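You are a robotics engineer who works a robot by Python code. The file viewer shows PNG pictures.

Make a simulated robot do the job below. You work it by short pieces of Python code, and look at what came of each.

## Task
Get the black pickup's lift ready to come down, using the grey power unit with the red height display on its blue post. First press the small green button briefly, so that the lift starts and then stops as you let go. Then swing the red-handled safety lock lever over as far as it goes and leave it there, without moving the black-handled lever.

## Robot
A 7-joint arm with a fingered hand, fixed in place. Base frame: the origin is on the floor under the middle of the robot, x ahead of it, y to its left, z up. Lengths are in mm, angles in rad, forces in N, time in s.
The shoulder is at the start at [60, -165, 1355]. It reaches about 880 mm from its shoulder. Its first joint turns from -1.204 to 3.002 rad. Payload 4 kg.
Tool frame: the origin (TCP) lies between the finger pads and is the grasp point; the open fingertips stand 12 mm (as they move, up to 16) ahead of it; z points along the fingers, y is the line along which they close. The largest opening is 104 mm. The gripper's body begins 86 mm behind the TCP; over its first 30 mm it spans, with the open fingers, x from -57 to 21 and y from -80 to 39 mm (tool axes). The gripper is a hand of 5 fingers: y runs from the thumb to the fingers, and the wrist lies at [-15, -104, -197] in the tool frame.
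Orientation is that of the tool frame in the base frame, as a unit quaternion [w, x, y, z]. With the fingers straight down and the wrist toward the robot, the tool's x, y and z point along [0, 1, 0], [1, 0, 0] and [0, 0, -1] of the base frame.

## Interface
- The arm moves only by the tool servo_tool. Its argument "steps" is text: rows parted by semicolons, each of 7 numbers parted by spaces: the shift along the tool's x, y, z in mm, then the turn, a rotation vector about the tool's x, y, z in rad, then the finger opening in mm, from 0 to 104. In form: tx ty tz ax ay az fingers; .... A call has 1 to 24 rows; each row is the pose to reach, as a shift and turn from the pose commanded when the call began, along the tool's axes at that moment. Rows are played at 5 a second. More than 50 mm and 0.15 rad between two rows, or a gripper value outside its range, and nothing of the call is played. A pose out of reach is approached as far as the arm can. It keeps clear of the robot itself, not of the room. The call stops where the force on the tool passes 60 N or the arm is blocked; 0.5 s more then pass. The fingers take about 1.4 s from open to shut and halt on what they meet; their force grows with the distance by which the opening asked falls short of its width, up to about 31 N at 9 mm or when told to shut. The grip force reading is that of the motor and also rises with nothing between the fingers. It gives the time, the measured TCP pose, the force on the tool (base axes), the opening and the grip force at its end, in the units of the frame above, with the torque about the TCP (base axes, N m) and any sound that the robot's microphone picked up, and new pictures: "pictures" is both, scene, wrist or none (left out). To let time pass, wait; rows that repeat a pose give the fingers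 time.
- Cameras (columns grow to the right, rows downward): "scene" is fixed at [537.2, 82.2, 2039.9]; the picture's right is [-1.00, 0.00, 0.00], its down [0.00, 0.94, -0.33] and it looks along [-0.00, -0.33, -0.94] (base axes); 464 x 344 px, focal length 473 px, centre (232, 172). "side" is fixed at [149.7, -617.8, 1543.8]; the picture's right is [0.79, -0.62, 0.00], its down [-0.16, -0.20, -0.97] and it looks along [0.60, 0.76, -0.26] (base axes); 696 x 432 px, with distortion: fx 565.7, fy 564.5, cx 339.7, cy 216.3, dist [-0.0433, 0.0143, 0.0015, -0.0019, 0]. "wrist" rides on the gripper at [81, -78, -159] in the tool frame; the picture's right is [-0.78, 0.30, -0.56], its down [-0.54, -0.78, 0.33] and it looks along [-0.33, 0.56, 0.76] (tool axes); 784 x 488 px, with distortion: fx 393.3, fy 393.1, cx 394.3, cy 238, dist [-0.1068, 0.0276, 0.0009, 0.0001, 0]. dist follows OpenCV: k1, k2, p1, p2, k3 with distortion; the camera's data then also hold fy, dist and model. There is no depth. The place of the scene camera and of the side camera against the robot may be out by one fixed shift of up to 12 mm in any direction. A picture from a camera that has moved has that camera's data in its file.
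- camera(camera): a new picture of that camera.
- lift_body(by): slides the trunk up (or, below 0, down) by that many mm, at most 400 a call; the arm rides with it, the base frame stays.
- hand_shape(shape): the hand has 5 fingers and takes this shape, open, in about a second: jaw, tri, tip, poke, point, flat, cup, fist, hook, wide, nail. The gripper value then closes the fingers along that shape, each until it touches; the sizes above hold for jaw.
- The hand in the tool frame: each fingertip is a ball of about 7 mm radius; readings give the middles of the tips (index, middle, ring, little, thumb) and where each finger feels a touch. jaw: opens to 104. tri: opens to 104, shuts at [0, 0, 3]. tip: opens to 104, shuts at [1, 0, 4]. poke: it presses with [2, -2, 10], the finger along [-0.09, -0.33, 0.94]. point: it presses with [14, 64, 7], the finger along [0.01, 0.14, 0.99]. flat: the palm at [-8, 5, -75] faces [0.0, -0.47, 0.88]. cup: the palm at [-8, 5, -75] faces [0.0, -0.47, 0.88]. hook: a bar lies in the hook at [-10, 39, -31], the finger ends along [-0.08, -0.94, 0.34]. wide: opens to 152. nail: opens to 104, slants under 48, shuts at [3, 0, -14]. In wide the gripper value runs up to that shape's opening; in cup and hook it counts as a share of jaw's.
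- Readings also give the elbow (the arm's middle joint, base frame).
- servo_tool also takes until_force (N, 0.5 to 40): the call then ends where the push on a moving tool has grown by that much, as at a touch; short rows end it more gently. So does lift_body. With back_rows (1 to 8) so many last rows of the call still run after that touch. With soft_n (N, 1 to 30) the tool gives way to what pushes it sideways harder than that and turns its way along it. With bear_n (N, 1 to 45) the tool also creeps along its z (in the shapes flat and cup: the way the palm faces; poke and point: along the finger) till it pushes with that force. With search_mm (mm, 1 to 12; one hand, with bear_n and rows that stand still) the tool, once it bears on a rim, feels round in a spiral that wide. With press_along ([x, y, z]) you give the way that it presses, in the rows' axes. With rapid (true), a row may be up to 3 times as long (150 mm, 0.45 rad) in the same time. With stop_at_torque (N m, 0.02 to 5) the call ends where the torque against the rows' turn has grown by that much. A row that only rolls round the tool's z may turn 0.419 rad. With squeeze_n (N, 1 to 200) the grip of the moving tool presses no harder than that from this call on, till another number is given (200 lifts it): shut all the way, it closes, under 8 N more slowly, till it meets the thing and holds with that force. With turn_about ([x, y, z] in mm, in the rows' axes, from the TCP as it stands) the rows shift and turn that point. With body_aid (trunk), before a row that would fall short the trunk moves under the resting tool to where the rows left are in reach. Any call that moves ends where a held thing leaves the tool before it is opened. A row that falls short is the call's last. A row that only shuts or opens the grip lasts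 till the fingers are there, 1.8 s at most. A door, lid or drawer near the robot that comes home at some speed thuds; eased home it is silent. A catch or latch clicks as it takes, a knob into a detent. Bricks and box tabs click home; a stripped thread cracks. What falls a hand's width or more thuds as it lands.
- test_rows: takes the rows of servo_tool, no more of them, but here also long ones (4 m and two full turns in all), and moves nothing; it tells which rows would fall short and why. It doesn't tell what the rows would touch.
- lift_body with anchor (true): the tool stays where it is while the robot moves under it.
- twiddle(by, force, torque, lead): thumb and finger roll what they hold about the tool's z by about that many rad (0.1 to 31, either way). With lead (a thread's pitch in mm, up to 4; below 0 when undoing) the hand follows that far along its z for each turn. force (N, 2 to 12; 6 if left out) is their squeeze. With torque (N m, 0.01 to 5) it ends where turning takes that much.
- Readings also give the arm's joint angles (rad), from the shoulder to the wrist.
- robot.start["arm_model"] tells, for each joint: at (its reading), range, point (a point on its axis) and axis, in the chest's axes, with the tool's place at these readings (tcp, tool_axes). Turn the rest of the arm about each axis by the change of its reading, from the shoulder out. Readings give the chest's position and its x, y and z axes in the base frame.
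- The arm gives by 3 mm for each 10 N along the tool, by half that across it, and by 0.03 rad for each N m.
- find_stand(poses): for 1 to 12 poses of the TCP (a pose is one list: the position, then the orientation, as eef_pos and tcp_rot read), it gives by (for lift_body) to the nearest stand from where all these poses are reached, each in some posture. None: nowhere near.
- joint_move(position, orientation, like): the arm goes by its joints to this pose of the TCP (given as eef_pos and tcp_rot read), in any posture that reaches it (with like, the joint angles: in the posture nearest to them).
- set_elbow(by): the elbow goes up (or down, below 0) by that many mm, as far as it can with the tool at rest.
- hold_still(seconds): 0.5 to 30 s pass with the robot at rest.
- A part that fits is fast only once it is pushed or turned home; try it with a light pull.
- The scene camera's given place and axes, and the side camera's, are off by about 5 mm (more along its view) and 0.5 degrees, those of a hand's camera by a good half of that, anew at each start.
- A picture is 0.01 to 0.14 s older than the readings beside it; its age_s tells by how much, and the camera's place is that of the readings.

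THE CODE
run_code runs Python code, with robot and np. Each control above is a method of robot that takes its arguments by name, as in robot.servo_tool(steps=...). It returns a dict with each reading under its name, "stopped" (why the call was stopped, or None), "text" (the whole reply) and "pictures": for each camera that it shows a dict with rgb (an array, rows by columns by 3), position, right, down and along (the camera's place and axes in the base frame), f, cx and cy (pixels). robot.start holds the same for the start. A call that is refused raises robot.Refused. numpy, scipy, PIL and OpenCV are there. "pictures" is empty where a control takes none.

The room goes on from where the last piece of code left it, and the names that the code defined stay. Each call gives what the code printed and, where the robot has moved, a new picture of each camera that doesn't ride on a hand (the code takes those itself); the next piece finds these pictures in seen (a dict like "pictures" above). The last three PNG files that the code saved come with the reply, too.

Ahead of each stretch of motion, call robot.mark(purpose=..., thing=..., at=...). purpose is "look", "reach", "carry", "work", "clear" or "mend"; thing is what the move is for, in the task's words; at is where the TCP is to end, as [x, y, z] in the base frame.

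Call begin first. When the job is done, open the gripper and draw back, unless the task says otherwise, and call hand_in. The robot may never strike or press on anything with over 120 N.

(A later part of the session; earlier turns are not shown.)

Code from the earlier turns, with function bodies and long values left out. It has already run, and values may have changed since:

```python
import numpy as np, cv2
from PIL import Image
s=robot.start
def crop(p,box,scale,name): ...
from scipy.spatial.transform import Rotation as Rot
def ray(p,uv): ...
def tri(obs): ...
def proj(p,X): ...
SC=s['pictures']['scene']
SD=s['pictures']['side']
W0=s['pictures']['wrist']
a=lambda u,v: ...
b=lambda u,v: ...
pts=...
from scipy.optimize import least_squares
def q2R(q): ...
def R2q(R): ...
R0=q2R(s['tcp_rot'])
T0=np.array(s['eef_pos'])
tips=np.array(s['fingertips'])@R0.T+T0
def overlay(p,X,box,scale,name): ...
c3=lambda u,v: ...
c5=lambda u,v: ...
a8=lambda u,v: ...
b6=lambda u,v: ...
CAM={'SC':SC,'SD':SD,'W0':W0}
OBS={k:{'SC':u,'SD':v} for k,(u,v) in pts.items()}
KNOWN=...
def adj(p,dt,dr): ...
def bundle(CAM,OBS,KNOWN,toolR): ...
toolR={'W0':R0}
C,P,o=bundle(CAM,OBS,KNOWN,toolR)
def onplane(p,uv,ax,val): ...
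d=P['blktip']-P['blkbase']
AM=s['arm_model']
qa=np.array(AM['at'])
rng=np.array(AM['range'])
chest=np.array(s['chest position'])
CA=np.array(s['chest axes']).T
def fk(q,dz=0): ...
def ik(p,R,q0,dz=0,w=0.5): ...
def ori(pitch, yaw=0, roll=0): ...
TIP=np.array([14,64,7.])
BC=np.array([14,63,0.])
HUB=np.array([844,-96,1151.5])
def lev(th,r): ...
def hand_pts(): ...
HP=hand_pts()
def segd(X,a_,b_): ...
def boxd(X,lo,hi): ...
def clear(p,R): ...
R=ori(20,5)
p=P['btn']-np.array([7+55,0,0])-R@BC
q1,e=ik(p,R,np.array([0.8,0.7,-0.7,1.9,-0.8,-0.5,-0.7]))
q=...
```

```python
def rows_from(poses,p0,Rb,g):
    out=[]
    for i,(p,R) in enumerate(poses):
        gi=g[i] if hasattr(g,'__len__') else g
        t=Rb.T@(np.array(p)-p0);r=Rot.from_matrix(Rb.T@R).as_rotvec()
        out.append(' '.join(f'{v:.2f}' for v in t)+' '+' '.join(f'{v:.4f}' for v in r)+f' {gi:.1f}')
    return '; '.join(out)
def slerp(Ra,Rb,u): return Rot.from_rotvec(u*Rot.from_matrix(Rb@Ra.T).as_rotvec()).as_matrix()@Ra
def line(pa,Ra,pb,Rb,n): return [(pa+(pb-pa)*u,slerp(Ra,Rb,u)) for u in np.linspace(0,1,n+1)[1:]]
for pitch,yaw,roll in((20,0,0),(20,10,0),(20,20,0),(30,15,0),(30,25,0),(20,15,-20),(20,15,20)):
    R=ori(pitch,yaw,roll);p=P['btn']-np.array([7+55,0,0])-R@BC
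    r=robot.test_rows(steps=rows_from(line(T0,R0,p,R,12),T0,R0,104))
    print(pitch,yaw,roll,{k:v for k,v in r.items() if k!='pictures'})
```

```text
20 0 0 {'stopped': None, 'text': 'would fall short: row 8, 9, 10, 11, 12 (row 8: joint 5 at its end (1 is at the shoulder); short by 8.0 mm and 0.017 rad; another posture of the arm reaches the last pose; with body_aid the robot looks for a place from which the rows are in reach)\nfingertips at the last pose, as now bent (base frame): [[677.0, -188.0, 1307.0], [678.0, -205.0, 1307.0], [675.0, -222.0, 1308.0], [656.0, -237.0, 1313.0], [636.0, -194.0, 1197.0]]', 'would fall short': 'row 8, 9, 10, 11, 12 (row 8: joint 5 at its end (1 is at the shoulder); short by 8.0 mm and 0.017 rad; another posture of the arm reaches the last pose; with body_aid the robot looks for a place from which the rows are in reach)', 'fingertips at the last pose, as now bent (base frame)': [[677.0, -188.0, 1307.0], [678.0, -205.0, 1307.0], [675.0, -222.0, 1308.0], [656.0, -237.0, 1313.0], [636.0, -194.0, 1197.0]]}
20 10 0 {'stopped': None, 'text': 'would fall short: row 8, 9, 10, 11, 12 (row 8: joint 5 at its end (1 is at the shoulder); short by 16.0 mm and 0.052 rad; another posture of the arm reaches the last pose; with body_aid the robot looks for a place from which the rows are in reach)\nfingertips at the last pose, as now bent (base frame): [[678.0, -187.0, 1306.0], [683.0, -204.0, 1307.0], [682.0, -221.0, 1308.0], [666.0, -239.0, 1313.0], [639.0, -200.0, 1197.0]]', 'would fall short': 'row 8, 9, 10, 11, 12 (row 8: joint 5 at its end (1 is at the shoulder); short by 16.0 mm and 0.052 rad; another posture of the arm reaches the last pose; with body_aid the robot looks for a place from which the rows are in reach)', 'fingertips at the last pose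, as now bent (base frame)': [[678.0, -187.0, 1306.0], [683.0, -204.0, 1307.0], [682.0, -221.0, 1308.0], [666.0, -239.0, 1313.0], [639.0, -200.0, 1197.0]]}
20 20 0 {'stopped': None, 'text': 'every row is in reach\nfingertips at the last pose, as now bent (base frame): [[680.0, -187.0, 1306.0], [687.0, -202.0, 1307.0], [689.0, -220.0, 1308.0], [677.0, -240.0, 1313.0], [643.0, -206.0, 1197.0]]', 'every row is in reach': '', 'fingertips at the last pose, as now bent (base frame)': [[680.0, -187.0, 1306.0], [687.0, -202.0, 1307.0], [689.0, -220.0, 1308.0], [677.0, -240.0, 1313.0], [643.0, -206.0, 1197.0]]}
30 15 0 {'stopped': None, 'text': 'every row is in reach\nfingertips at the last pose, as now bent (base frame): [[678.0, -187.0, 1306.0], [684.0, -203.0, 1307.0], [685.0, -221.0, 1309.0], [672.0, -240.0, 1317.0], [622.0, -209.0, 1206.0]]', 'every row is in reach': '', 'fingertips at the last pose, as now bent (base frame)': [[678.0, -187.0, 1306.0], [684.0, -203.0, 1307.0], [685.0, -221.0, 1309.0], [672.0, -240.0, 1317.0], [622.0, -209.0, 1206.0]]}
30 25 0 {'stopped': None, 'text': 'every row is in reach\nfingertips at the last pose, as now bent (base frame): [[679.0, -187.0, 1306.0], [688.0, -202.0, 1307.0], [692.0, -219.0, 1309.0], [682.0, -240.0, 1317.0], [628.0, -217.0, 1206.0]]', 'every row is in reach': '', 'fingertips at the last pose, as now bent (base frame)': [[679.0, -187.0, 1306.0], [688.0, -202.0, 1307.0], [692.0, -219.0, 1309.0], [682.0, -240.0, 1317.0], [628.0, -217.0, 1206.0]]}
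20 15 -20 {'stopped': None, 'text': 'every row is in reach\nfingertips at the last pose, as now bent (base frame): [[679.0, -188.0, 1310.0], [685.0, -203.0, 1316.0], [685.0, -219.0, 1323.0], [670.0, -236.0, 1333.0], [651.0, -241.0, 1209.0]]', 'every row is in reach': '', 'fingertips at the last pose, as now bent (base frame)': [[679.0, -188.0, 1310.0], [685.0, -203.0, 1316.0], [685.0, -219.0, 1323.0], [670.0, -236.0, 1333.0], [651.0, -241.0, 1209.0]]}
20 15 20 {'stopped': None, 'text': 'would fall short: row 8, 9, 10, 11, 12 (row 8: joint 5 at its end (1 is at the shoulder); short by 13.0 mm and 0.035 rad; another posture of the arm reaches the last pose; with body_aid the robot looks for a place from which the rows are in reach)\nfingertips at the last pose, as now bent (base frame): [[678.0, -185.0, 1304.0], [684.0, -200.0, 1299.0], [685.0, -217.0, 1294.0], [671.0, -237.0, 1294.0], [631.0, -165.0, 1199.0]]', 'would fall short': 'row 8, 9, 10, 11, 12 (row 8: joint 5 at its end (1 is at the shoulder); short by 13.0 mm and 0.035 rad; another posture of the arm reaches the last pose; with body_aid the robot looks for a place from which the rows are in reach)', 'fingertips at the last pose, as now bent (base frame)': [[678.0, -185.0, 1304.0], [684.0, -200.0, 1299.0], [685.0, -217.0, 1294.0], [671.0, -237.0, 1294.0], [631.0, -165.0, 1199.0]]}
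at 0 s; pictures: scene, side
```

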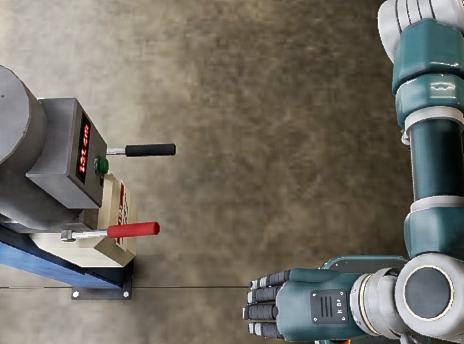

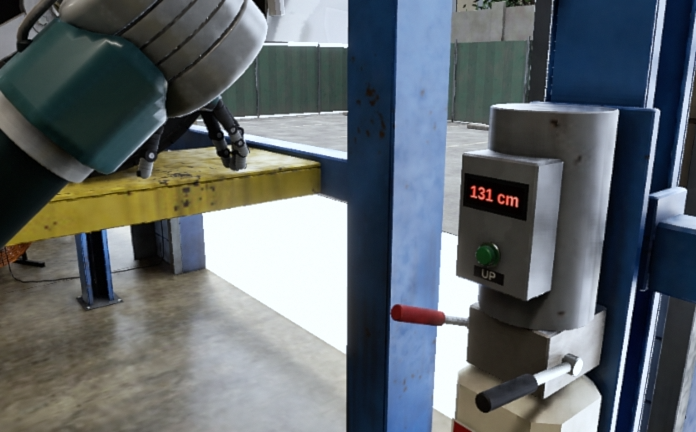

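```python
def chain(pitch,yaw,roll,lp0,lp1,lyaw,lroll=0,thend=-35):
    R=ori(pitch,yaw,roll);p=P['btn']-np.array([7+55,0,0])-R@BC
    L=line(T0,R0,p,R,10)
    L+=[(p+[60,0,0],R),(p+[0,0,0],R)]
    Rg=ori(lp0,lyaw,lroll);pg=lev(21.1,172)
    L+=[(pg-Rg[:,2]*60,Rg),(pg,Rg)]
    for u in np.linspace(0,1,7)[1:]:
        L.append((lev(21.1+(thend-21.1)*u,172),ori(lp0+(lp1-lp0)*u,lyaw,lroll)))
    return L
for args in((20,20,0,25,-20,15),(20,20,0,35,-10,15),(20,20,0,35,-10,25),(20,20,0,25,-20,0),(20,20,0,35,0,5),(25,18,0,30,-15,10),(20,15,-20,30,-10,10),(20,15,-20,30,-10,10,-30),(20,15,-20,30,-10,20,-90)):
    r=robot.test_rows(steps=rows_from(chain(*args),T0,R0,104))
    print(args,r['text'].split('\n')[0])
```

```text
(20, 20, 0, 25, -20, 15) would fall short: row 14, 15, 16, 17, 18, 19, 20 (row 14: joint 5, 7 at its end (1 is at the shoulder); short by 31.0 mm and 0.017 rad; the last pose is in reach with the trunk moved by -150.0 mm; with body_aid the robot looks for a place from which the rows are in reach)
(20, 20, 0, 35, -10, 15) would fall short: row 15, 16, 17, 18, 19, 20 (row 15: joint 5, 7 at its end (1 is at the shoulder); short by 20.0 mm and 0.087 rad; another posture of the arm reaches the last pose; with body_aid the robot looks for a place from which the rows are in reach)
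(20, 20, 0, 35, -10, 25) every row is in reach
(20, 20, 0, 25, -20, 0) would fall short: row 13, 14, 15, 16, 17, 18, 19, 20 (row 13: joint 5, 7 at its end (1 is at the shoulder); short by 62.0 mm and 0.209 rad; the last pose is in reach with the trunk moved by -150.0 mm; with body_aid the robot looks for a place from which the rows are in reach)
(20, 20, 0, 35, 0, 5) would fall short: row 13, 14, 15, 16, 17, 18, 19, 20 (row 13: joint 5, 7 at its end (1 is at the shoulder); short by 44.0 mm and 0.157 rad; another posture of the arm reaches the last pose; with body_aid the robot looks for a place from which the rows are in reach)
(25, 18, 0, 30, -15, 10) would fall short: row 13, 14, 15, 16, 17, 18, 19, 20 (row 13: joint 5, 7 at its end (1 is at the shoulder); short by 29.0 mm and 0.052 rad; the last pose is in reach with the trunk moved by -100.0 mm; with body_aid the robot looks for a place from which the rows are in reach)
(20, 15, -20, 30, -10, 10) would fall short: row 13, 14, 15, 16, 17, 18, 19, 20 (row 13: joint 5, 7 at its end (1 is at the shoulder); short by 50.0 mm and 0.175 rad; another posture of the arm reaches the last pose; with body_aid the robot looks for a place from which the rows are in reach)
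(20, 15, -20, 30, -10, 10, -30) would fall short: row 13, 14, 15, 16, 17, 18, 19, 20 (row 13: joint 5, 7 at its end (1 is at the shoulder); short by 99.0 mm and 0.227 rad; another posture of the arm reaches the last pose; with body_aid the robot looks for a place from which the rows are in reach)
(20, 15, -20, 30, -10, 20, -90) would fall short: row 13, 14, 15, 16, 17, 18, 19, 20 (row 13: joint 5, 7 at its end (1 is at the shoulder); short by 128.0 mm and 1.152 rad; another posture of the arm reaches the last pose; with body_aid the robot looks for a place from which the rows are in reach)
at 0 s; pictures: scene, side
```

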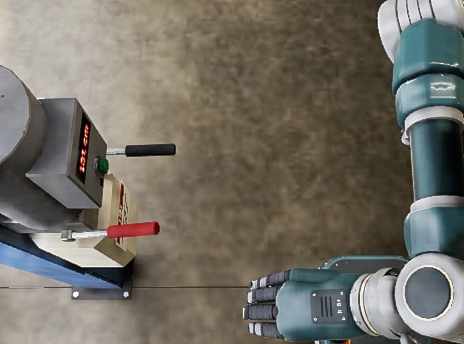

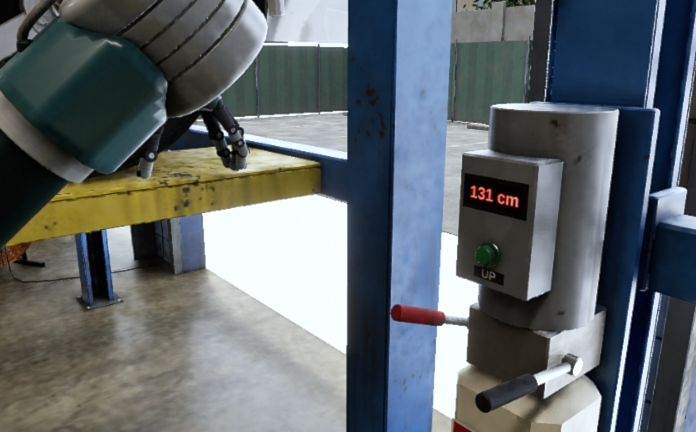

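```python
def optpath(q0,q1,n=12,wp=0.01,wr=2.0):
    Q0=np.array([q0+(q1-q0)*u for u in np.linspace(0,1,n+1)[1:-1]])
    def f(x):
        Q=np.vstack([q0,x.reshape(-1,7),q1]);F=[fk(q) for q in Q]
        r=[np.diff(Q,axis=0).ravel()]
        r.append(wp*np.diff([k[0] for k in F],axis=0).ravel())
        r.append(wr*np.concatenate([Rot.from_matrix(F[i+1][1]@F[i][1].T).as_rotvec() for i in range(n)]))
        return np.concatenate(r)
    o=least_squares(f,Q0.ravel(),max_nfev=25)
    return np.vstack([q0,o.x.reshape(-1,7),q1])
Rp=ori(20,5);pp_=P['btn']-np.array([7+55,0,0])-Rp@BC
import time;t=time.time()
Q=optpath(qa,q1);print(time.time()-t)
for q in Q:
    p_,R_,J=fk(q);print(q.round(2),p_.round(0),R_[:,2].round(2),J[3].round(0),clear(p_,R_))
def tail(R,p,lp0,lp1,lyaw,thend=-30):
    L=[(p+[60,0,0],R),(p+[0,0,0],R)]
    Rg=ori(lp0,lyaw);pg=lev(21.1,172)
    L+=[(pg-Rg[:,2]*60,Rg),(pg,Rg)]
    for u in np.linspace(0,1,5)[1:]:
        L.append((lev(21.1+(thend-21.1)*u,172),ori(lp0+(lp1-lp0)*u,lyaw)))
    return L
L=[fk(q)[:2] for q in Q[1:]]+tail(Rp,pp_,35,0,0)
print(robot.test_rows(steps=rows_from(L,T0,R0,104))['text'])
```

```text
11.440634965896606
[ 2.34  0.33 -1.57  1.78 -1.45  1.59 -1.7 ] [ 444.   72. 1429.] [ 0.  0. -1.] [ 296. -257. 1584.] [292, 407, 300]
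[ 2.12  0.41 -1.44  1.63 -1.28  1.68 -1.62] [ 452.   56. 1414.] [-0.33  0.25 -0.91] [ 331. -283. 1526.] [257, 368, 256]
[ 1.9   0.48 -1.3   1.5  -1.11  1.74 -1.51] [ 461.   40. 1400.] [-0.57  0.49 -0.66] [ 352. -306. 1461.] [234, 332, 213]
[ 1.67  0.54 -1.16  1.4  -0.94  1.76 -1.37] [ 472.   23. 1387.] [-0.66  0.69 -0.29] [ 359. -324. 1394.] [180, 266, 179]
[ 1.43  0.58 -1.01  1.34 -0.76  1.75 -1.21] [ 486.    5. 1375.] [-0.59  0.8   0.1 ] [ 352. -337. 1326.] [119, 227, 101]
[ 1.19  0.6  -0.86  1.31 -0.59  1.69 -1.03] [ 502.  -14. 1364.] [-0.39  0.8   0.45] [ 333. -345. 1261.] [101, 194, 72]
[ 0.95  0.6  -0.7   1.34 -0.42  1.57 -0.84] [ 522.  -35. 1352.] [-0.09  0.71  0.7 ] [ 304. -346. 1201.] [33, 114, 88]
[ 0.73  0.57 -0.55  1.4  -0.27  1.39 -0.66] [ 545.  -58. 1340.] [0.25 0.56 0.79] [ 267. -340. 1150.] [55, 82, 140]
[ 0.53  0.53 -0.41  1.51 -0.15  1.15 -0.47] [ 569.  -83. 1326.] [0.56 0.39 0.73] [ 227. -329. 1108.] [74, 108, 144]
[ 0.38  0.47 -0.29  1.63 -0.06  0.86 -0.29] [ 594. -110. 1310.] [0.8  0.24 0.55] [ 191. -312. 1078.] [52, 114, 135]
[ 0.28  0.4  -0.19  1.76  0.01  0.5  -0.12] [ 618. -138. 1293.] [0.95 0.13 0.27] [ 165. -294. 1059.] [49, 96, 132]
[ 0.24  0.35 -0.1   1.88  0.06  0.1   0.06] [ 639. -167. 1274.] [ 1.    0.08 -0.04] [ 156. -280. 1050.] [59, 61, 108]
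[ 0.28  0.32 -0.04  1.94  0.11 -0.33  0.25] [ 657. -196. 1253.] [ 0.94  0.08 -0.34] [ 170. -273. 1052.] [72, 27, 70]
would fall short: row 7, 8, 9, 10, 11, 12, 13, 14, 15, 16, 17, 18, 19, 20 (row 7: joint 5 at its end (1 is at the shoulder); short by 13.0 mm and 2.129 rad; another posture of the arm reaches the last pose; with body_aid the robot looks for a place from which the rows are in reach)
fingertips at the last pose, as now bent (base frame): [[697.0, -89.0, 1124.0], [698.0, -106.0, 1125.0], [694.0, -123.0, 1125.0], [675.0, -138.0, 1123.0], [696.0, -96.0, 1007.0]]
at 0 s; pictures: scene, side
```

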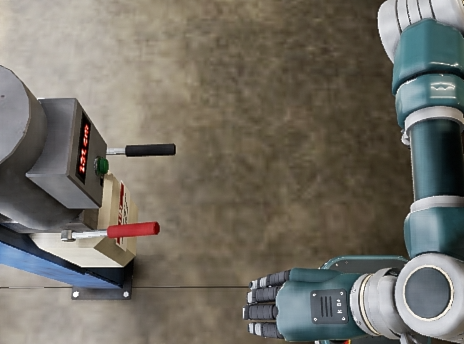

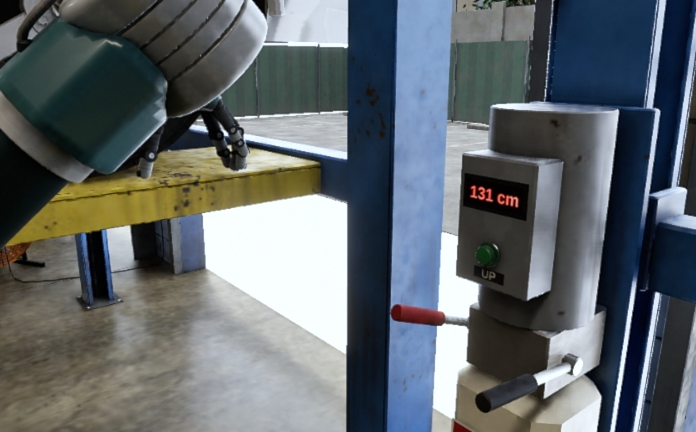

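```python
def ok(args):
    r=robot.test_rows(steps=rows_from(chain(*args),T0,R0,104))['text'].split('\n')[0]
    return 'ok' if r.startswith('every') else r[17:r.find(';')].replace(' at its end (1 is at the shoulder)','').split('(')[-1]
t=time.time()
for pr in((25,20,0),(30,22,0)):
  for lyaw in(20,25,30,35):
    for lroll in(0,20):
        print(pr,lyaw,lroll,[ok(pr+(a0,a1,lyaw,lroll,-38)) for a0,a1 in((30,-10),(40,10),(40,40))])
print(time.time()-t)
```

```text
(25, 20, 0) 20 0 ['ok', 'ok', 'ok']
(25, 20, 0) 20 20 ['ok', 'ok', 'ok']
(25, 20, 0) 25 0 ['row 20: the arm is stretched', 'ok', 'ok']
(25, 20, 0) 25 20 ['ok', 'ok', 'ok']
(25, 20, 0) 30 0 ['row 20: the arm is stretched', 'ok', 'ok']
(25, 20, 0) 30 20 ['ok', 'ok', 'ok']
(25, 20, 0) 35 0 ['row 20: the arm is stretched', 'ok', 'ok']
(25, 20, 0) 35 20 ['ok', 'ok', 'ok']
(30, 22, 0) 20 0 ['ok', 'ok', 'ok']
(30, 22, 0) 20 20 ['ok', 'ok', 'ok']
(30, 22, 0) 25 0 ['row 20: the arm is stretched', 'ok', 'ok']
(30, 22, 0) 25 20 ['ok', 'ok', 'ok']
(30, 22, 0) 30 0 ['row 20: the arm is stretched', 'ok', 'ok']
(30, 22, 0) 30 20 ['ok', 'ok', 'ok']
(30, 22, 0) 35 0 ['row 20: the arm is stretched', 'ok', 'ok']
(30, 22, 0) 35 20 ['ok', 'ok', 'ok']
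12.315871953964233
at 0 s; pictures: scene, side
```

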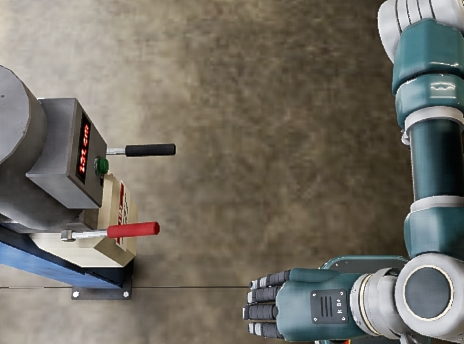

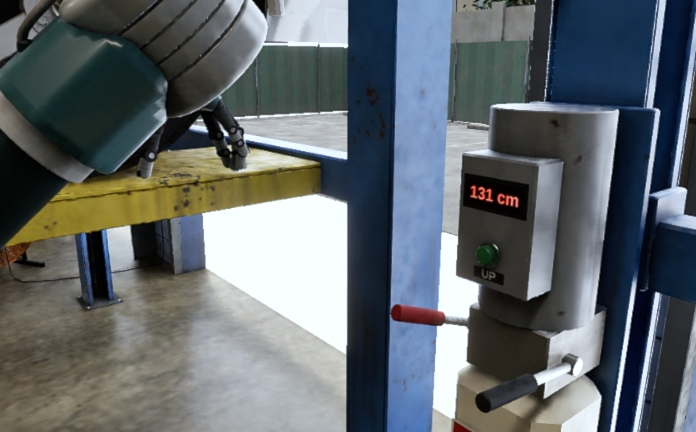

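```python
Rp=ori(25,20);pp_=P['btn']-np.array([7+50,0,0])-Rp@BC
for p_,R_ in line(T0,R0,pp_,Rp,12)+[(pp_+[58,0,0],Rp)]: print(p_.round(0),clear(p_,R_))
robot.mark(purpose='reach',thing='small green button',at=[float(v) for v in pp_.round(0)])
r=robot.hand_shape(shape='point');print(r['text'])
```

```text
[ 465.   48. 1414.] [262, 376, 271]
[ 483.   25. 1399.] [237, 347, 247]
[ 501.    3. 1385.] [213, 320, 223]
[ 519.  -20. 1370.] [191, 292, 200]
[ 537.  -43. 1356.] [171, 261, 180]
[ 555.  -66. 1342.] [155, 227, 161]
[ 572.  -89. 1327.] [137, 190, 141]
[ 590. -111. 1313.] [119, 154, 121]
[ 608. -134. 1298.] [101, 118, 104]
[ 626. -157. 1284.] [85, 83, 90]
[ 644. -180. 1269.] [78, 51, 78]
[ 662. -203. 1255.] [83, 29, 65]
[ 720. -203. 1255.] [80, 34, 7]
clock: 1.6
eef_pos: [446.9, 71.1, 1428.6]
tcp_rot: [-0.002, 0.708, 0.707, 0.001]
ft_force: [-0.5, 0.7, 0.4]
moment: [0.03, 0.01, 0.01]
gripper_width: 0.0
grip_force: 0.1
shape: point
fingertips: [[14.3, 64.1, -0.9], [-10.3, -8.4, -52.0], [-26.1, -10.5, -60.7], [-37.7, -10.9, -61.9], [17.5, 33.9, -26.6]]
joint angles: [2.34, 0.333, -1.571, 1.773, -1.447, 1.587, -1.698]
elbow: [293.5, -259.9, 1584.6]
trunk travel left (down, up): [-850.0, 60.0]
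chest position: [3.3, -1.5, 1355.8]
chest axes: [[1.0, 0.0, -0.0022], [0.0, 1.0, 0.0013], [0.0022, -0.0013, 1.0]]
at 2 s; pictures: scene, side
```

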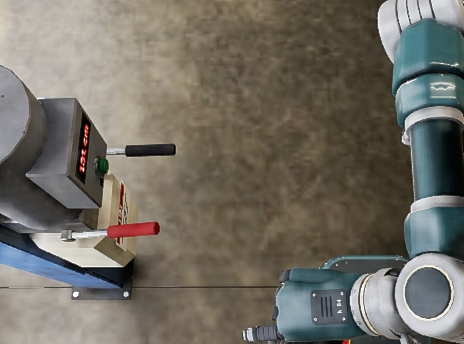

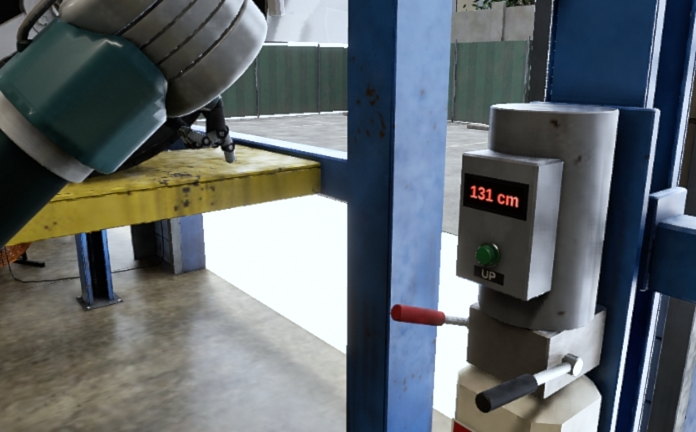

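```python
BC=np.array([14.3,64.1,-0.9])
pp_=P['btn']-np.array([7+50,0,0])-Rp@BC
def ease(n,k=0.3):
    t=(np.arange(n)+.5)/n;v=np.minimum(1,np.minimum(t,1-t)/k+0.1);return np.cumsum(v)/v.sum()
L=[(T0+(pp_-T0)*u,slerp(R0,Rp,u)) for u in ease(13)]
st=rows_from(L,T0,R0,104)
tr=robot.test_rows(steps=st)['text'];print(tr)
assert tr.startswith('every')
r=robot.servo_tool(steps=st,pictures='both');print(r['text'])
CMDp,CMDR=pp_.copy(),Rp.copy()
print(pp_,R2q(Rp),list(r['pictures']))
r1=r
W1=r['pictures']['wrist'];Image.fromarray(W1['rgb']).save('c.png')
```

```text
every row is in reach
fingertips at the last pose, as now bent (base frame): [[681.0, -180.0, 1312.0], [617.0, -229.0, 1269.0], [615.0, -246.0, 1270.0], [617.0, -259.0, 1270.0], [646.0, -189.0, 1296.0]]
clock: 6.3
eef_pos: [662.5, -204.4, 1253.6]
tcp_rot: [0.308, 0.484, 0.691, 0.44]
ft_force: [-0.4, 0.0, -0.1]
moment: [0.01, 0.0, -0.01]
gripper_width: 0.0
grip_force: 0.1
shape: point
fingertips: [[14.3, 62.3, -0.1], [-10.3, -6.9, -57.0], [-24.4, -9.1, -62.7], [-36.9, -10.2, -66.1], [17.8, 31.3, -27.4]]
joint angles: [0.421, 0.817, -0.321, 1.85, -2.824, 0.171, -2.548]
elbow: [174.0, -409.3, 1145.9]
joints allow a turn about the tool's z of: [0.698, -1.396]
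trunk travel left (down, up): [-850.0, 60.0]
chest position: [3.7, -3.9, 1354.5]
chest axes: [[1.0, 0.0, -0.0021], [0.0, 1.0, 0.0031], [0.0021, -0.0031, 1.0]]
[ 662.352 -202.755 1253.584] [np.float64(0.30818239460838404), np.float64(0.48374945993831137), np.float64(0.6908658269734738), np.float64(0.4401300725729754)] ['scene', 'wrist']
at 6 s; pictures: scene, side, c.png
```

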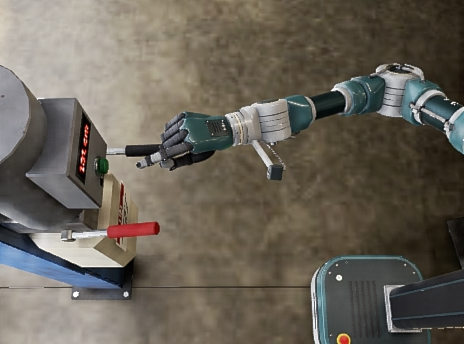

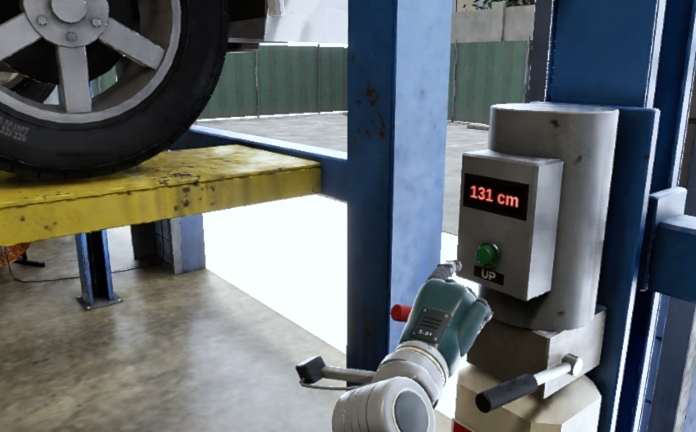

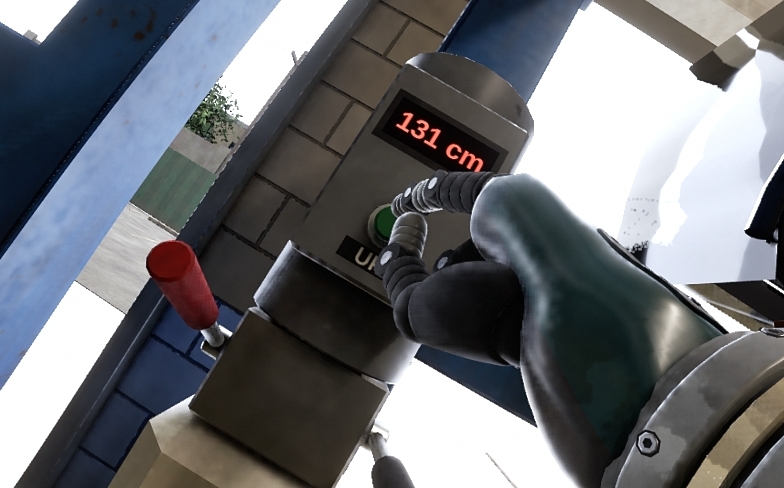

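```python
R1=q2R(r1['tcp_rot']);T1=np.array(r1['eef_pos'])
tip1=R1@np.array(r1['fingertips'][0])+T1;print(tip1)
W1a=adj(W1,R1@o.x[15:18],R1@o.x[18:21])
keys=['btn','redtip','redbase','boxTL','boxBL','dispTL','dispTR','dispBL','hubface','blkbase']
for k in keys: print(k,proj(W1a,P[k]).round(1))
overlay(W1a,[P[k] for k in keys]+[tip1],(270,50,550,290),4,'a.png')
overlay(W1a,[P[k] for k in keys],(130,220,290,440),5,'b.png')
S1=dict(C['SC']);S1['rgb']=seen['scene']['rgb'];D1=dict(C['SD']);D1['rgb']=seen['side']['rgb']
overlay(S1,[tip1,P['btn']],(85,130,185,190),8,'t1.png');overlay(D1,[tip1,P['btn']],(420,230,520,290),8,'t2.png')
Image.fromarray(np.vstack([np.array(Image.open('t1.png')),np.array(Image.open('t2.png'))])).save('c.png')
Image.open('a.png').save('a.png');Image.open('b.png').save('b.png')
```

```text
[ 682.307 -181.993 1310.093]
btn [[393.6 217.1]]
redtip [[168.3 253. ]]
redbase [[201.1 312.7]]
boxTL [[408.5  59.3]]
boxBL [[290.3 238.4]]
dispTL [[402.2  84.7]]
dispTR [[509.1 147.7]]
dispBL [[372.6 129.3]]
hubface [[210.4 333.6]]
blkbase [[390.8 470.2]]
at 6 s; pictures: c.png, a.png, b.png
```

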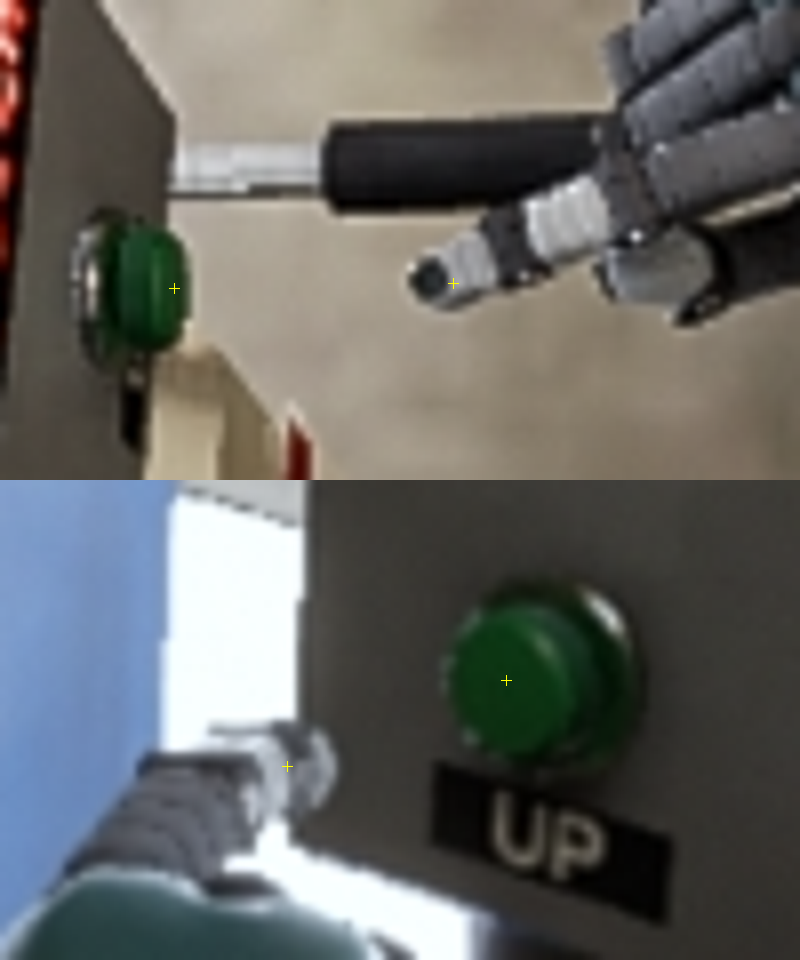

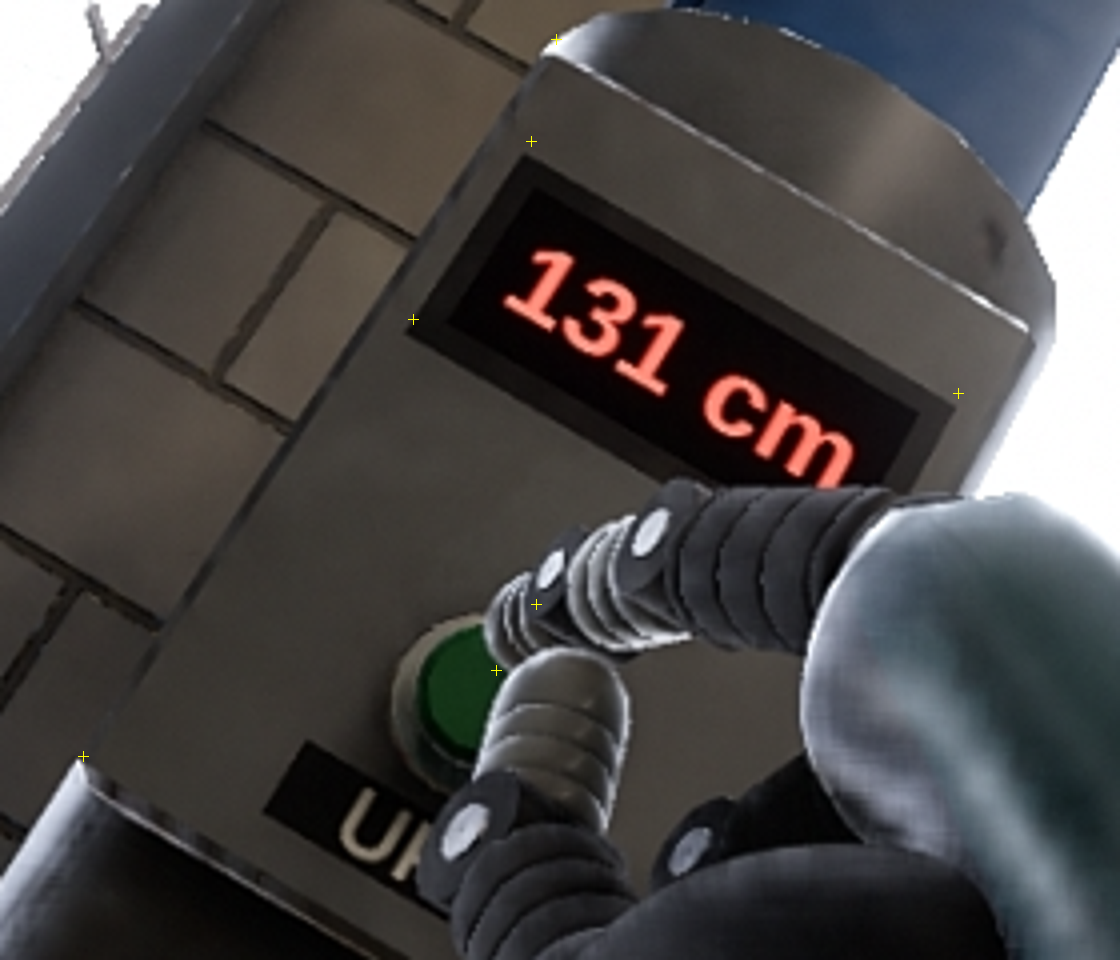

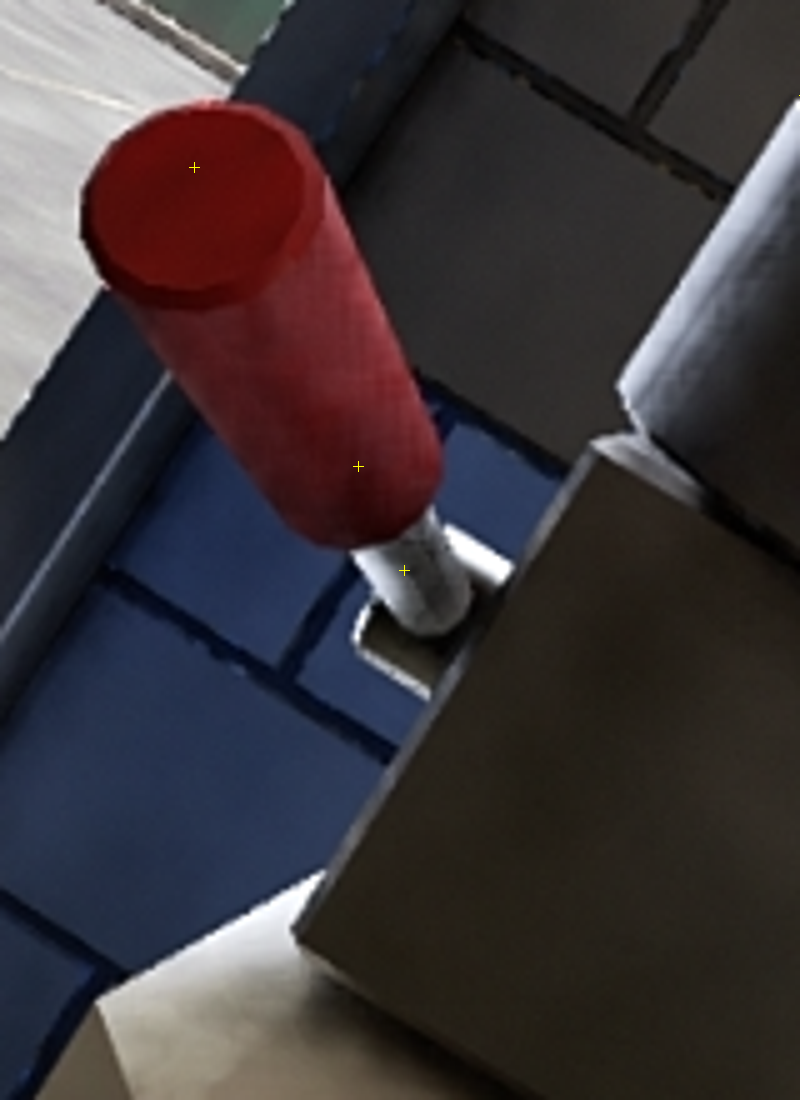

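```python
w4=lambda u,v:(u/4+270-.5,v/4+50-.5)
w5=lambda u,v:(u/5+130-.5,v/5+220-.5)
CAM['W1']=W1;toolR['W1']=R1
for k,uv in dict(dispTL=(524,156),dispTR=(955,407),dispBL=(405,333),boxTL=(548,56),btn=(484,691)).items(): OBS[k]['W1']=w4(*uv)
OBS['redtip']['W1']=w5(198,198)
KNOWN2=KNOWN+[('SC',tip1,(445/8+85-.5,281/8+130-.5)),('SD',tip1,(296/8+420-.5,(768-480)/8+230-.5))]
C,P,o=bundle(CAM,OBS,KNOWN2,toolR)
print(o.cost,o.x[:21])
for k in P: print(k,P[k].round(1),{c:(proj(C[c],P[k])[0]-uv).round(1).tolist() for c,uv in OBS[k].items()})
print(tip1)
print(robot.test_rows(steps=rows_from(line(CMDp,CMDR,CMDp+[65,0,0],CMDR,3),CMDp,CMDR,104))['text'])
```

```text
10.973227073561711 [ 0.498  0.006  6.032 -1.011  0.643  0.915  0.006  0.003  0.002  1.18  -0.641  1.137  0.001 -0.002 -0.002  1.377  2.261 -0.988 -0.     0.001  0.001]
btn [ 742.  -178.4 1310.3] {'SC': [-0.2, 0.4], 'SD': [-0.0, 0.4], 'W1': [0.2, -0.1]}
redtip [ 666.5  -95.  1219.9] {'SC': [0.2, -0.4], 'SD': [0.5, -0.2], 'W1': [-0.2, -0.1]}
redbase [ 762.8  -94.5 1182. ] {'SC': [0.3, 0.3], 'SD': [0.3, -0.1]}
blktip [ 648.5 -263.5 1169.8] {'SC': [0.3, 0.3], 'SD': [0.2, -0.1]}
blkbase [ 746.3 -265.1 1160.9] {'SC': [0.1, 0.2], 'SD': [0.1, -0.1]}
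boxTL [ 758.5 -120.8 1437.3] {'SC': [-0.1, -0.5], 'SD': [-0.2, 0.1], 'W0': [-0.6, -0.3], 'W1': [0.4, -0.2]}
boxTR [ 759.7 -237.3 1437. ] {'SC': [0.1, -0.0], 'SD': [0.1, -0.3], 'W0': [-0.3, 0.1]}
boxBL [ 759.6 -121.1 1261.4] {'SC': [-0.1, -0.1], 'SD': [-0.1, 0.0]}
boxBR [ 760.  -238.6 1260.1] {'SC': [-0.7, -0.9], 'SD': [-0.7, 0.3]}
dispTL [ 756.  -128.8 1412.7] {'SC': [-0.2, 0.3], 'SD': [-0.1, 0.1], 'W0': [0.0, 0.1], 'W1': [0.2, -0.0]}
dispTR [ 756.  -229.2 1413.3] {'SC': [0.0, -0.2], 'SD': [0.0, 0.1], 'W0': [0.4, 0.2], 'W1': [-0.4, 0.0]}
dispBL [ 756.3 -128.6 1366.7] {'SC': [0.3, 0.1], 'SD': [-0.2, -0.1], 'W0': [-0.2, -0.3], 'W1': [0.3, 0.1]}
dispBR [ 756.8 -230.  1366.4] {'SC': [-0.0, 0.6], 'SD': [0.2, -0.0], 'W0': [0.3, 0.2]}
bolt1 [1168.9  -67.4   59.8] {'SC': [-0.1, 0.2], 'W0': [0.1, 0.2]}
bolt2 [963.3 -67.2  63.4] {'SC': [-0.1, 0.1], 'W0': [0.1, 0.1]}
tank1 [934.2 -84.7 773.7] {'SC': [0.1, -0.3], 'W0': [-0.2, -0.2]}
tank2 [818.9 -82.3 786.3] {'SC': [0.0, -0.0], 'W0': [-0.0, -0.0]}
tank3 [ 788.6 -113.1  786.4] {'SC': [0.0, -0.0], 'W0': [-0.0, -0.0]}
lab1 [ 789.5 -103.8  905.1] {'SC': [0.0, -0.1], 'W0': [-0.0, -0.1]}
lab2 [ 789.4 -103.6 1010.4] {'SC': [0.0, -0.0], 'W0': [-0.0, -0.0]}
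hubface [ 846.4  -85.7 1152.7] {'SC': [-0.1, 0.2], 'W0': [0.1, 0.2]}
[ 682.307 -181.993 1310.093]
every row is in reach
fingertips at the last pose, as now bent (base frame): [[746.0, -180.0, 1310.0], [677.0, -230.0, 1272.0], [678.0, -246.0, 1272.0], [679.0, -259.0, 1273.0], [709.0, -189.0, 1293.0]]
at 6 s; pictures: scene, side
```

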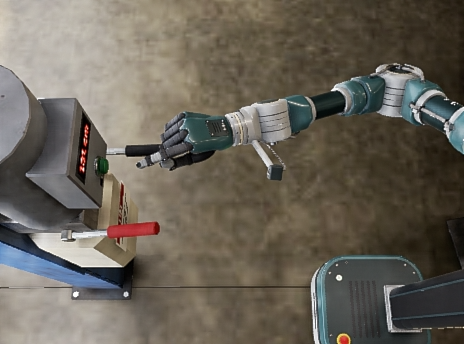

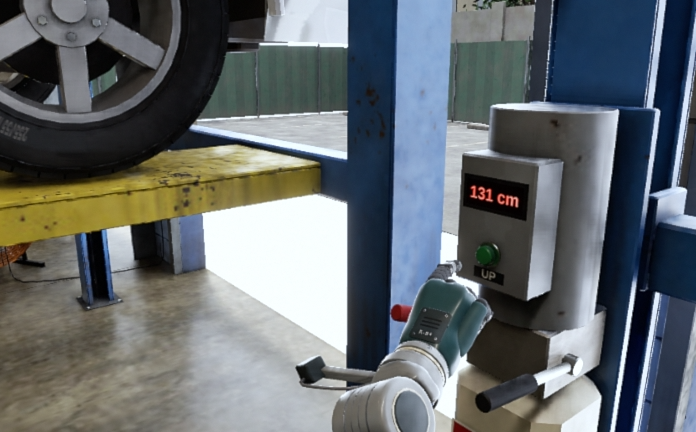

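```python
def redmask(img):
    a_=np.asarray(img)[178:215,466:526].astype(int);return (a_[...,0]>150)&(a_[...,0]-a_[...,1]>50)
def side(): return robot.camera(camera='side')['pictures']['side']['rgb']
img0=side();m0=redmask(img0)
print('noise',int((redmask(side())^m0).sum()),int(m0.sum()))
corr=np.array([0,2.0,2.0])
ds=[18,34,44,48,50,52,54,56,58,60,62,64,66,68]
L=[(CMDp+np.array([d,0,0])+corr*min(1,d/34),CMDR) for d in ds]
robot.mark(purpose='work',thing='small green button',at=[float(v) for v in (CMDp+[58,0,0]+corr).round(0)])
log=[];shots=[img0]
r=robot.servo_tool(steps=rows_from(L,CMDp,CMDR,104),until_force=8);log.append(r['text'])
im=side();shots.append(im);ch=int((redmask(im)^m0).sum());log.append(f'change {ch}')
if ch<14:
    r=robot.hold_still(seconds=0.5);log.append(r['text'])
    im=side();shots.append(im);ch=int((redmask(im)^m0).sum());log.append(f'change {ch}')
rp=r
pn=np.array(r['eef_pos'])
robot.mark(purpose='clear',thing='small green button',at=[float(v) for v in (pn+[-45,0,0]).round(0)])
r=robot.servo_tool(steps=rows_from([(pn+[-d,0,0],CMDR) for d in(15,32,45)],pn,CMDR,104),pictures='wrist');log.append(r['text'])
shots.append(side())
print('\n--\n'.join(log))
Image.fromarray(np.hstack([cv2.resize(np.asarray(i)[160:310,430:550],None,fx=3,fy=3,interpolation=cv2.INTER_CUBIC) for i in shots])).save('a.png')
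Image.fromarray(r['pictures']['wrist']['rgb']).save('c.png');r2=r
```

```text
noise 1 241
clock: 10.1
eef_pos: [716.0, -199.0, 1256.8]
tcp_rot: [0.311, 0.478, 0.689, 0.447]
ft_force: [-5.8, -1.1, -0.9]
moment: [0.01, -0.35, 0.14]
gripper_width: 0.0
grip_force: 0.0
shape: point
fingertips: [[13.9, 60.9, 1.2], [-10.3, -6.9, -57.0], [-24.4, -9.1, -62.7], [-36.9, -10.2, -66.1], [17.8, 31.3, -27.4]]
touch: [[9.5, 68.8, 6.1], -, -, -, -]
joint angles: [0.62, 0.768, -0.48, 1.635, -2.796, 0.082, -2.569]
elbow: [219.1, -394.2, 1160.3]
joints allow a turn about the tool's z of: [0.524, -1.571]
trunk travel left (down, up): [-849.0, 61.0]
chest position: [1.7, -3.9, 1354.4]
chest axes: [[1.0, 0.0, -0.0011], [0.0, 1.0, 0.0034], [0.0011, -0.0034, 1.0]]
heard: click
stopped in row 10: the force on the tool changed by as much as was asked; the commanded pose now lies on the row's line, as far along as the tool got
--
change 52
--
clock: 11.2
eef_pos: [673.6, -200.7, 1256.4]
tcp_rot: [0.309, 0.483, 0.692, 0.439]
ft_force: [0.2, -0.5, -0.1]
moment: [0.02, 0.01, 0.0]
gripper_width: 95.8
grip_force: 0.0
shape: point
fingertips: [[14.1, 63.3, -0.3], [-10.3, -6.9, -57.0], [-24.4, -9.1, -62.7], [-36.9, -10.2, -66.1], [17.8, 31.3, -27.4]]
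joint angles: [0.468, 0.801, -0.356, 1.819, -2.822, 0.175, -2.557]
elbow: [185.6, -403.8, 1146.1]
joints allow a turn about the tool's z of: [0.524, -1.571]
trunk travel left (down, up): [-849.0, 61.0]
chest position: [2.2, -4.3, 1354.7]
chest axes: [[1.0, 0.0, -0.0022], [0.0, 1.0, 0.003], [0.0022, -0.003, 1.0]]
at 11 s; pictures: scene, side, a.png, c.png
```

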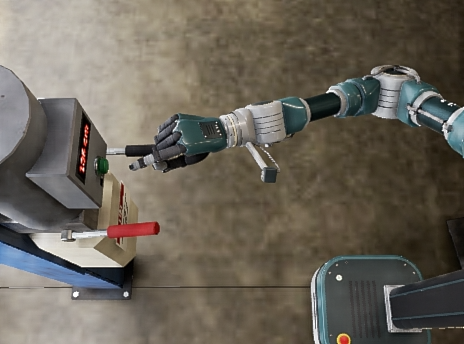

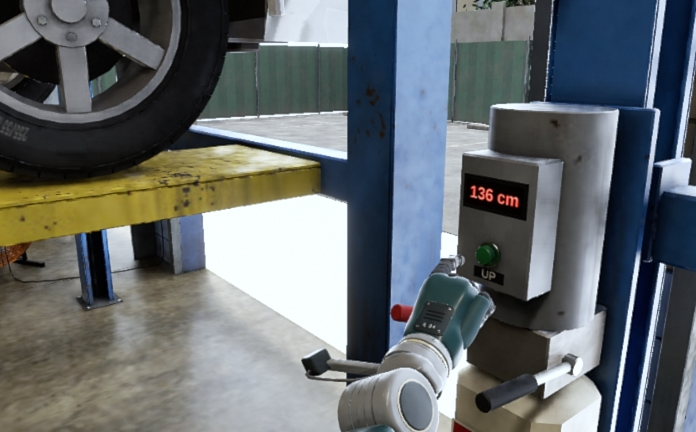

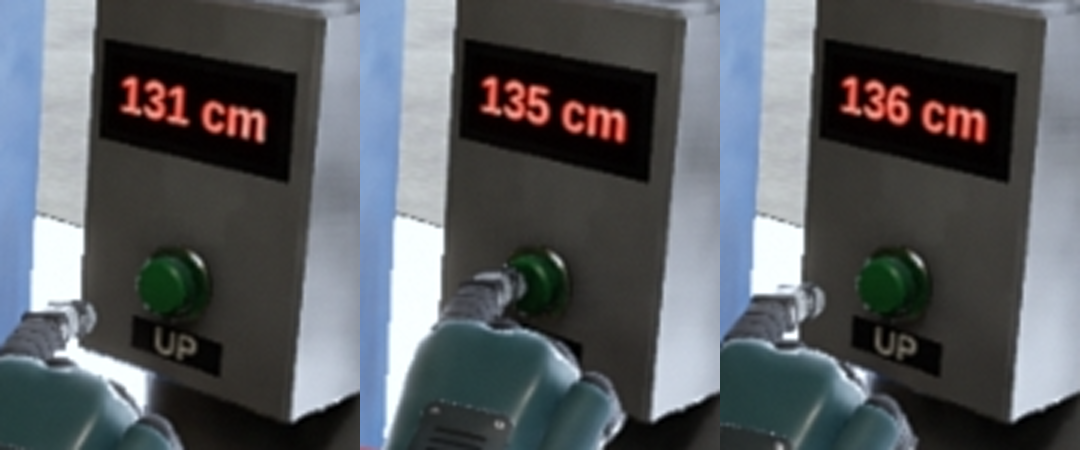

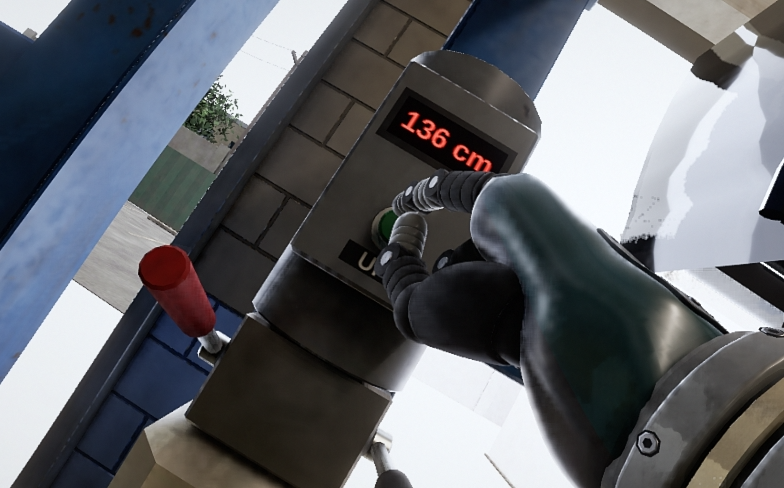

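```python
print('display change since release',int((redmask(side())^redmask(shots[-1])).sum()))
R2=q2R(r2['tcp_rot']);T2=np.array(r2['eef_pos'])
W2=adj(r2['pictures']['wrist'],R2@o.x[15:18],R2@o.x[18:21])
overlay(W2,[P['redtip'],P['redbase'],P['hubface']],(120,220,280,400),5,'b.png')
HUB=np.array([846,-95,1151.]);TH0=np.degrees(np.arctan2(P['redtip'][2]-HUB[2],HUB[0]-P['redtip'][0]));print(TH0,np.linalg.norm(P['redtip']-HUB))
RG=165;GP=np.array([-2,0,1.])
def hinge(a): return Rot.from_euler('y',a,degrees=True).as_matrix()
def grip_pose(th,d0,yaw,k=1.0):
    # hand yawed about the pinch axis, pitched with the lever (share k) about the hinge axis
    R=hinge(TH0+d0+k*(th-TH0))@ori(0,yaw);return lev(th,RG)-R@GP,R
for d0,yaw,k in((8,22,1),(8,22,.8),(8,22,.65),(8,26,.8),(8,18,.8),(12,22,.75),(0,22,.7),(0,18,.7)):
    pg,Rg=grip_pose(TH0,d0,yaw)
    L=[(np.array([660,-135,1232.]),slerp(R2,Rg,.7)),(pg,Rg)]+[grip_pose(th,d0,yaw,k) for th in np.arange(15,-50,-5)]
    print(d0,yaw,k,robot.test_rows(steps=rows_from(L,T2,R2,80))['text'].split('\n')[0][:150])
```

```text
display change since release 2
20.99064570213243 192.2314536930504
8 22 1 would fall short: row 12, 13, 14, 15 (row 12: joint 5 at its end (1 is at the shoulder); short by 10.0 mm and 0.052 rad; the last pose is in reach wit
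8 22 0.8 would fall short: row 13, 14, 15 (row 13: the arm is stretched; short by 7.0 mm and 0.035 rad; the last pose is in reach with the trunk moved by -250.
8 22 0.65 would fall short: row 14, 15 (row 14: the arm is stretched; short by 5.0 mm and 0.017 rad; the last pose is in reach with the trunk moved by -150.0 mm
8 26 0.8 would fall short: row 13, 14, 15 (row 13: the arm is stretched; short by 10.0 mm and 0.035 rad; the last pose is in reach with the trunk moved by -250
8 18 0.8 would fall short: row 8, 9, 10, 11, 12, 13, 14, 15 (row 8: joint 5, 7 at its end (1 is at the shoulder); short by 14.0 mm and 0.07 rad; the last pose 
12 22 0.75 would fall short: row 14, 15 (row 14: the arm is stretched; short by 9.0 mm and 0.035 rad; the last pose is in reach with the trunk moved by -200.0 mm
0 22 0.7 would fall short: row 13, 14, 15 (row 13: the arm is stretched; short by 12.0 mm and 0.052 rad; the last pose is in reach with the trunk moved by -250
0 18 0.7 would fall short: row 6, 7, 8, 9, 10, 11, 12, 13, 14, 15 (row 6: joint 5, 7 at its end (1 is at the shoulder); short by 14.0 mm and 0.07 rad; the last
at 11 s; pictures: scene, side, b.png
```

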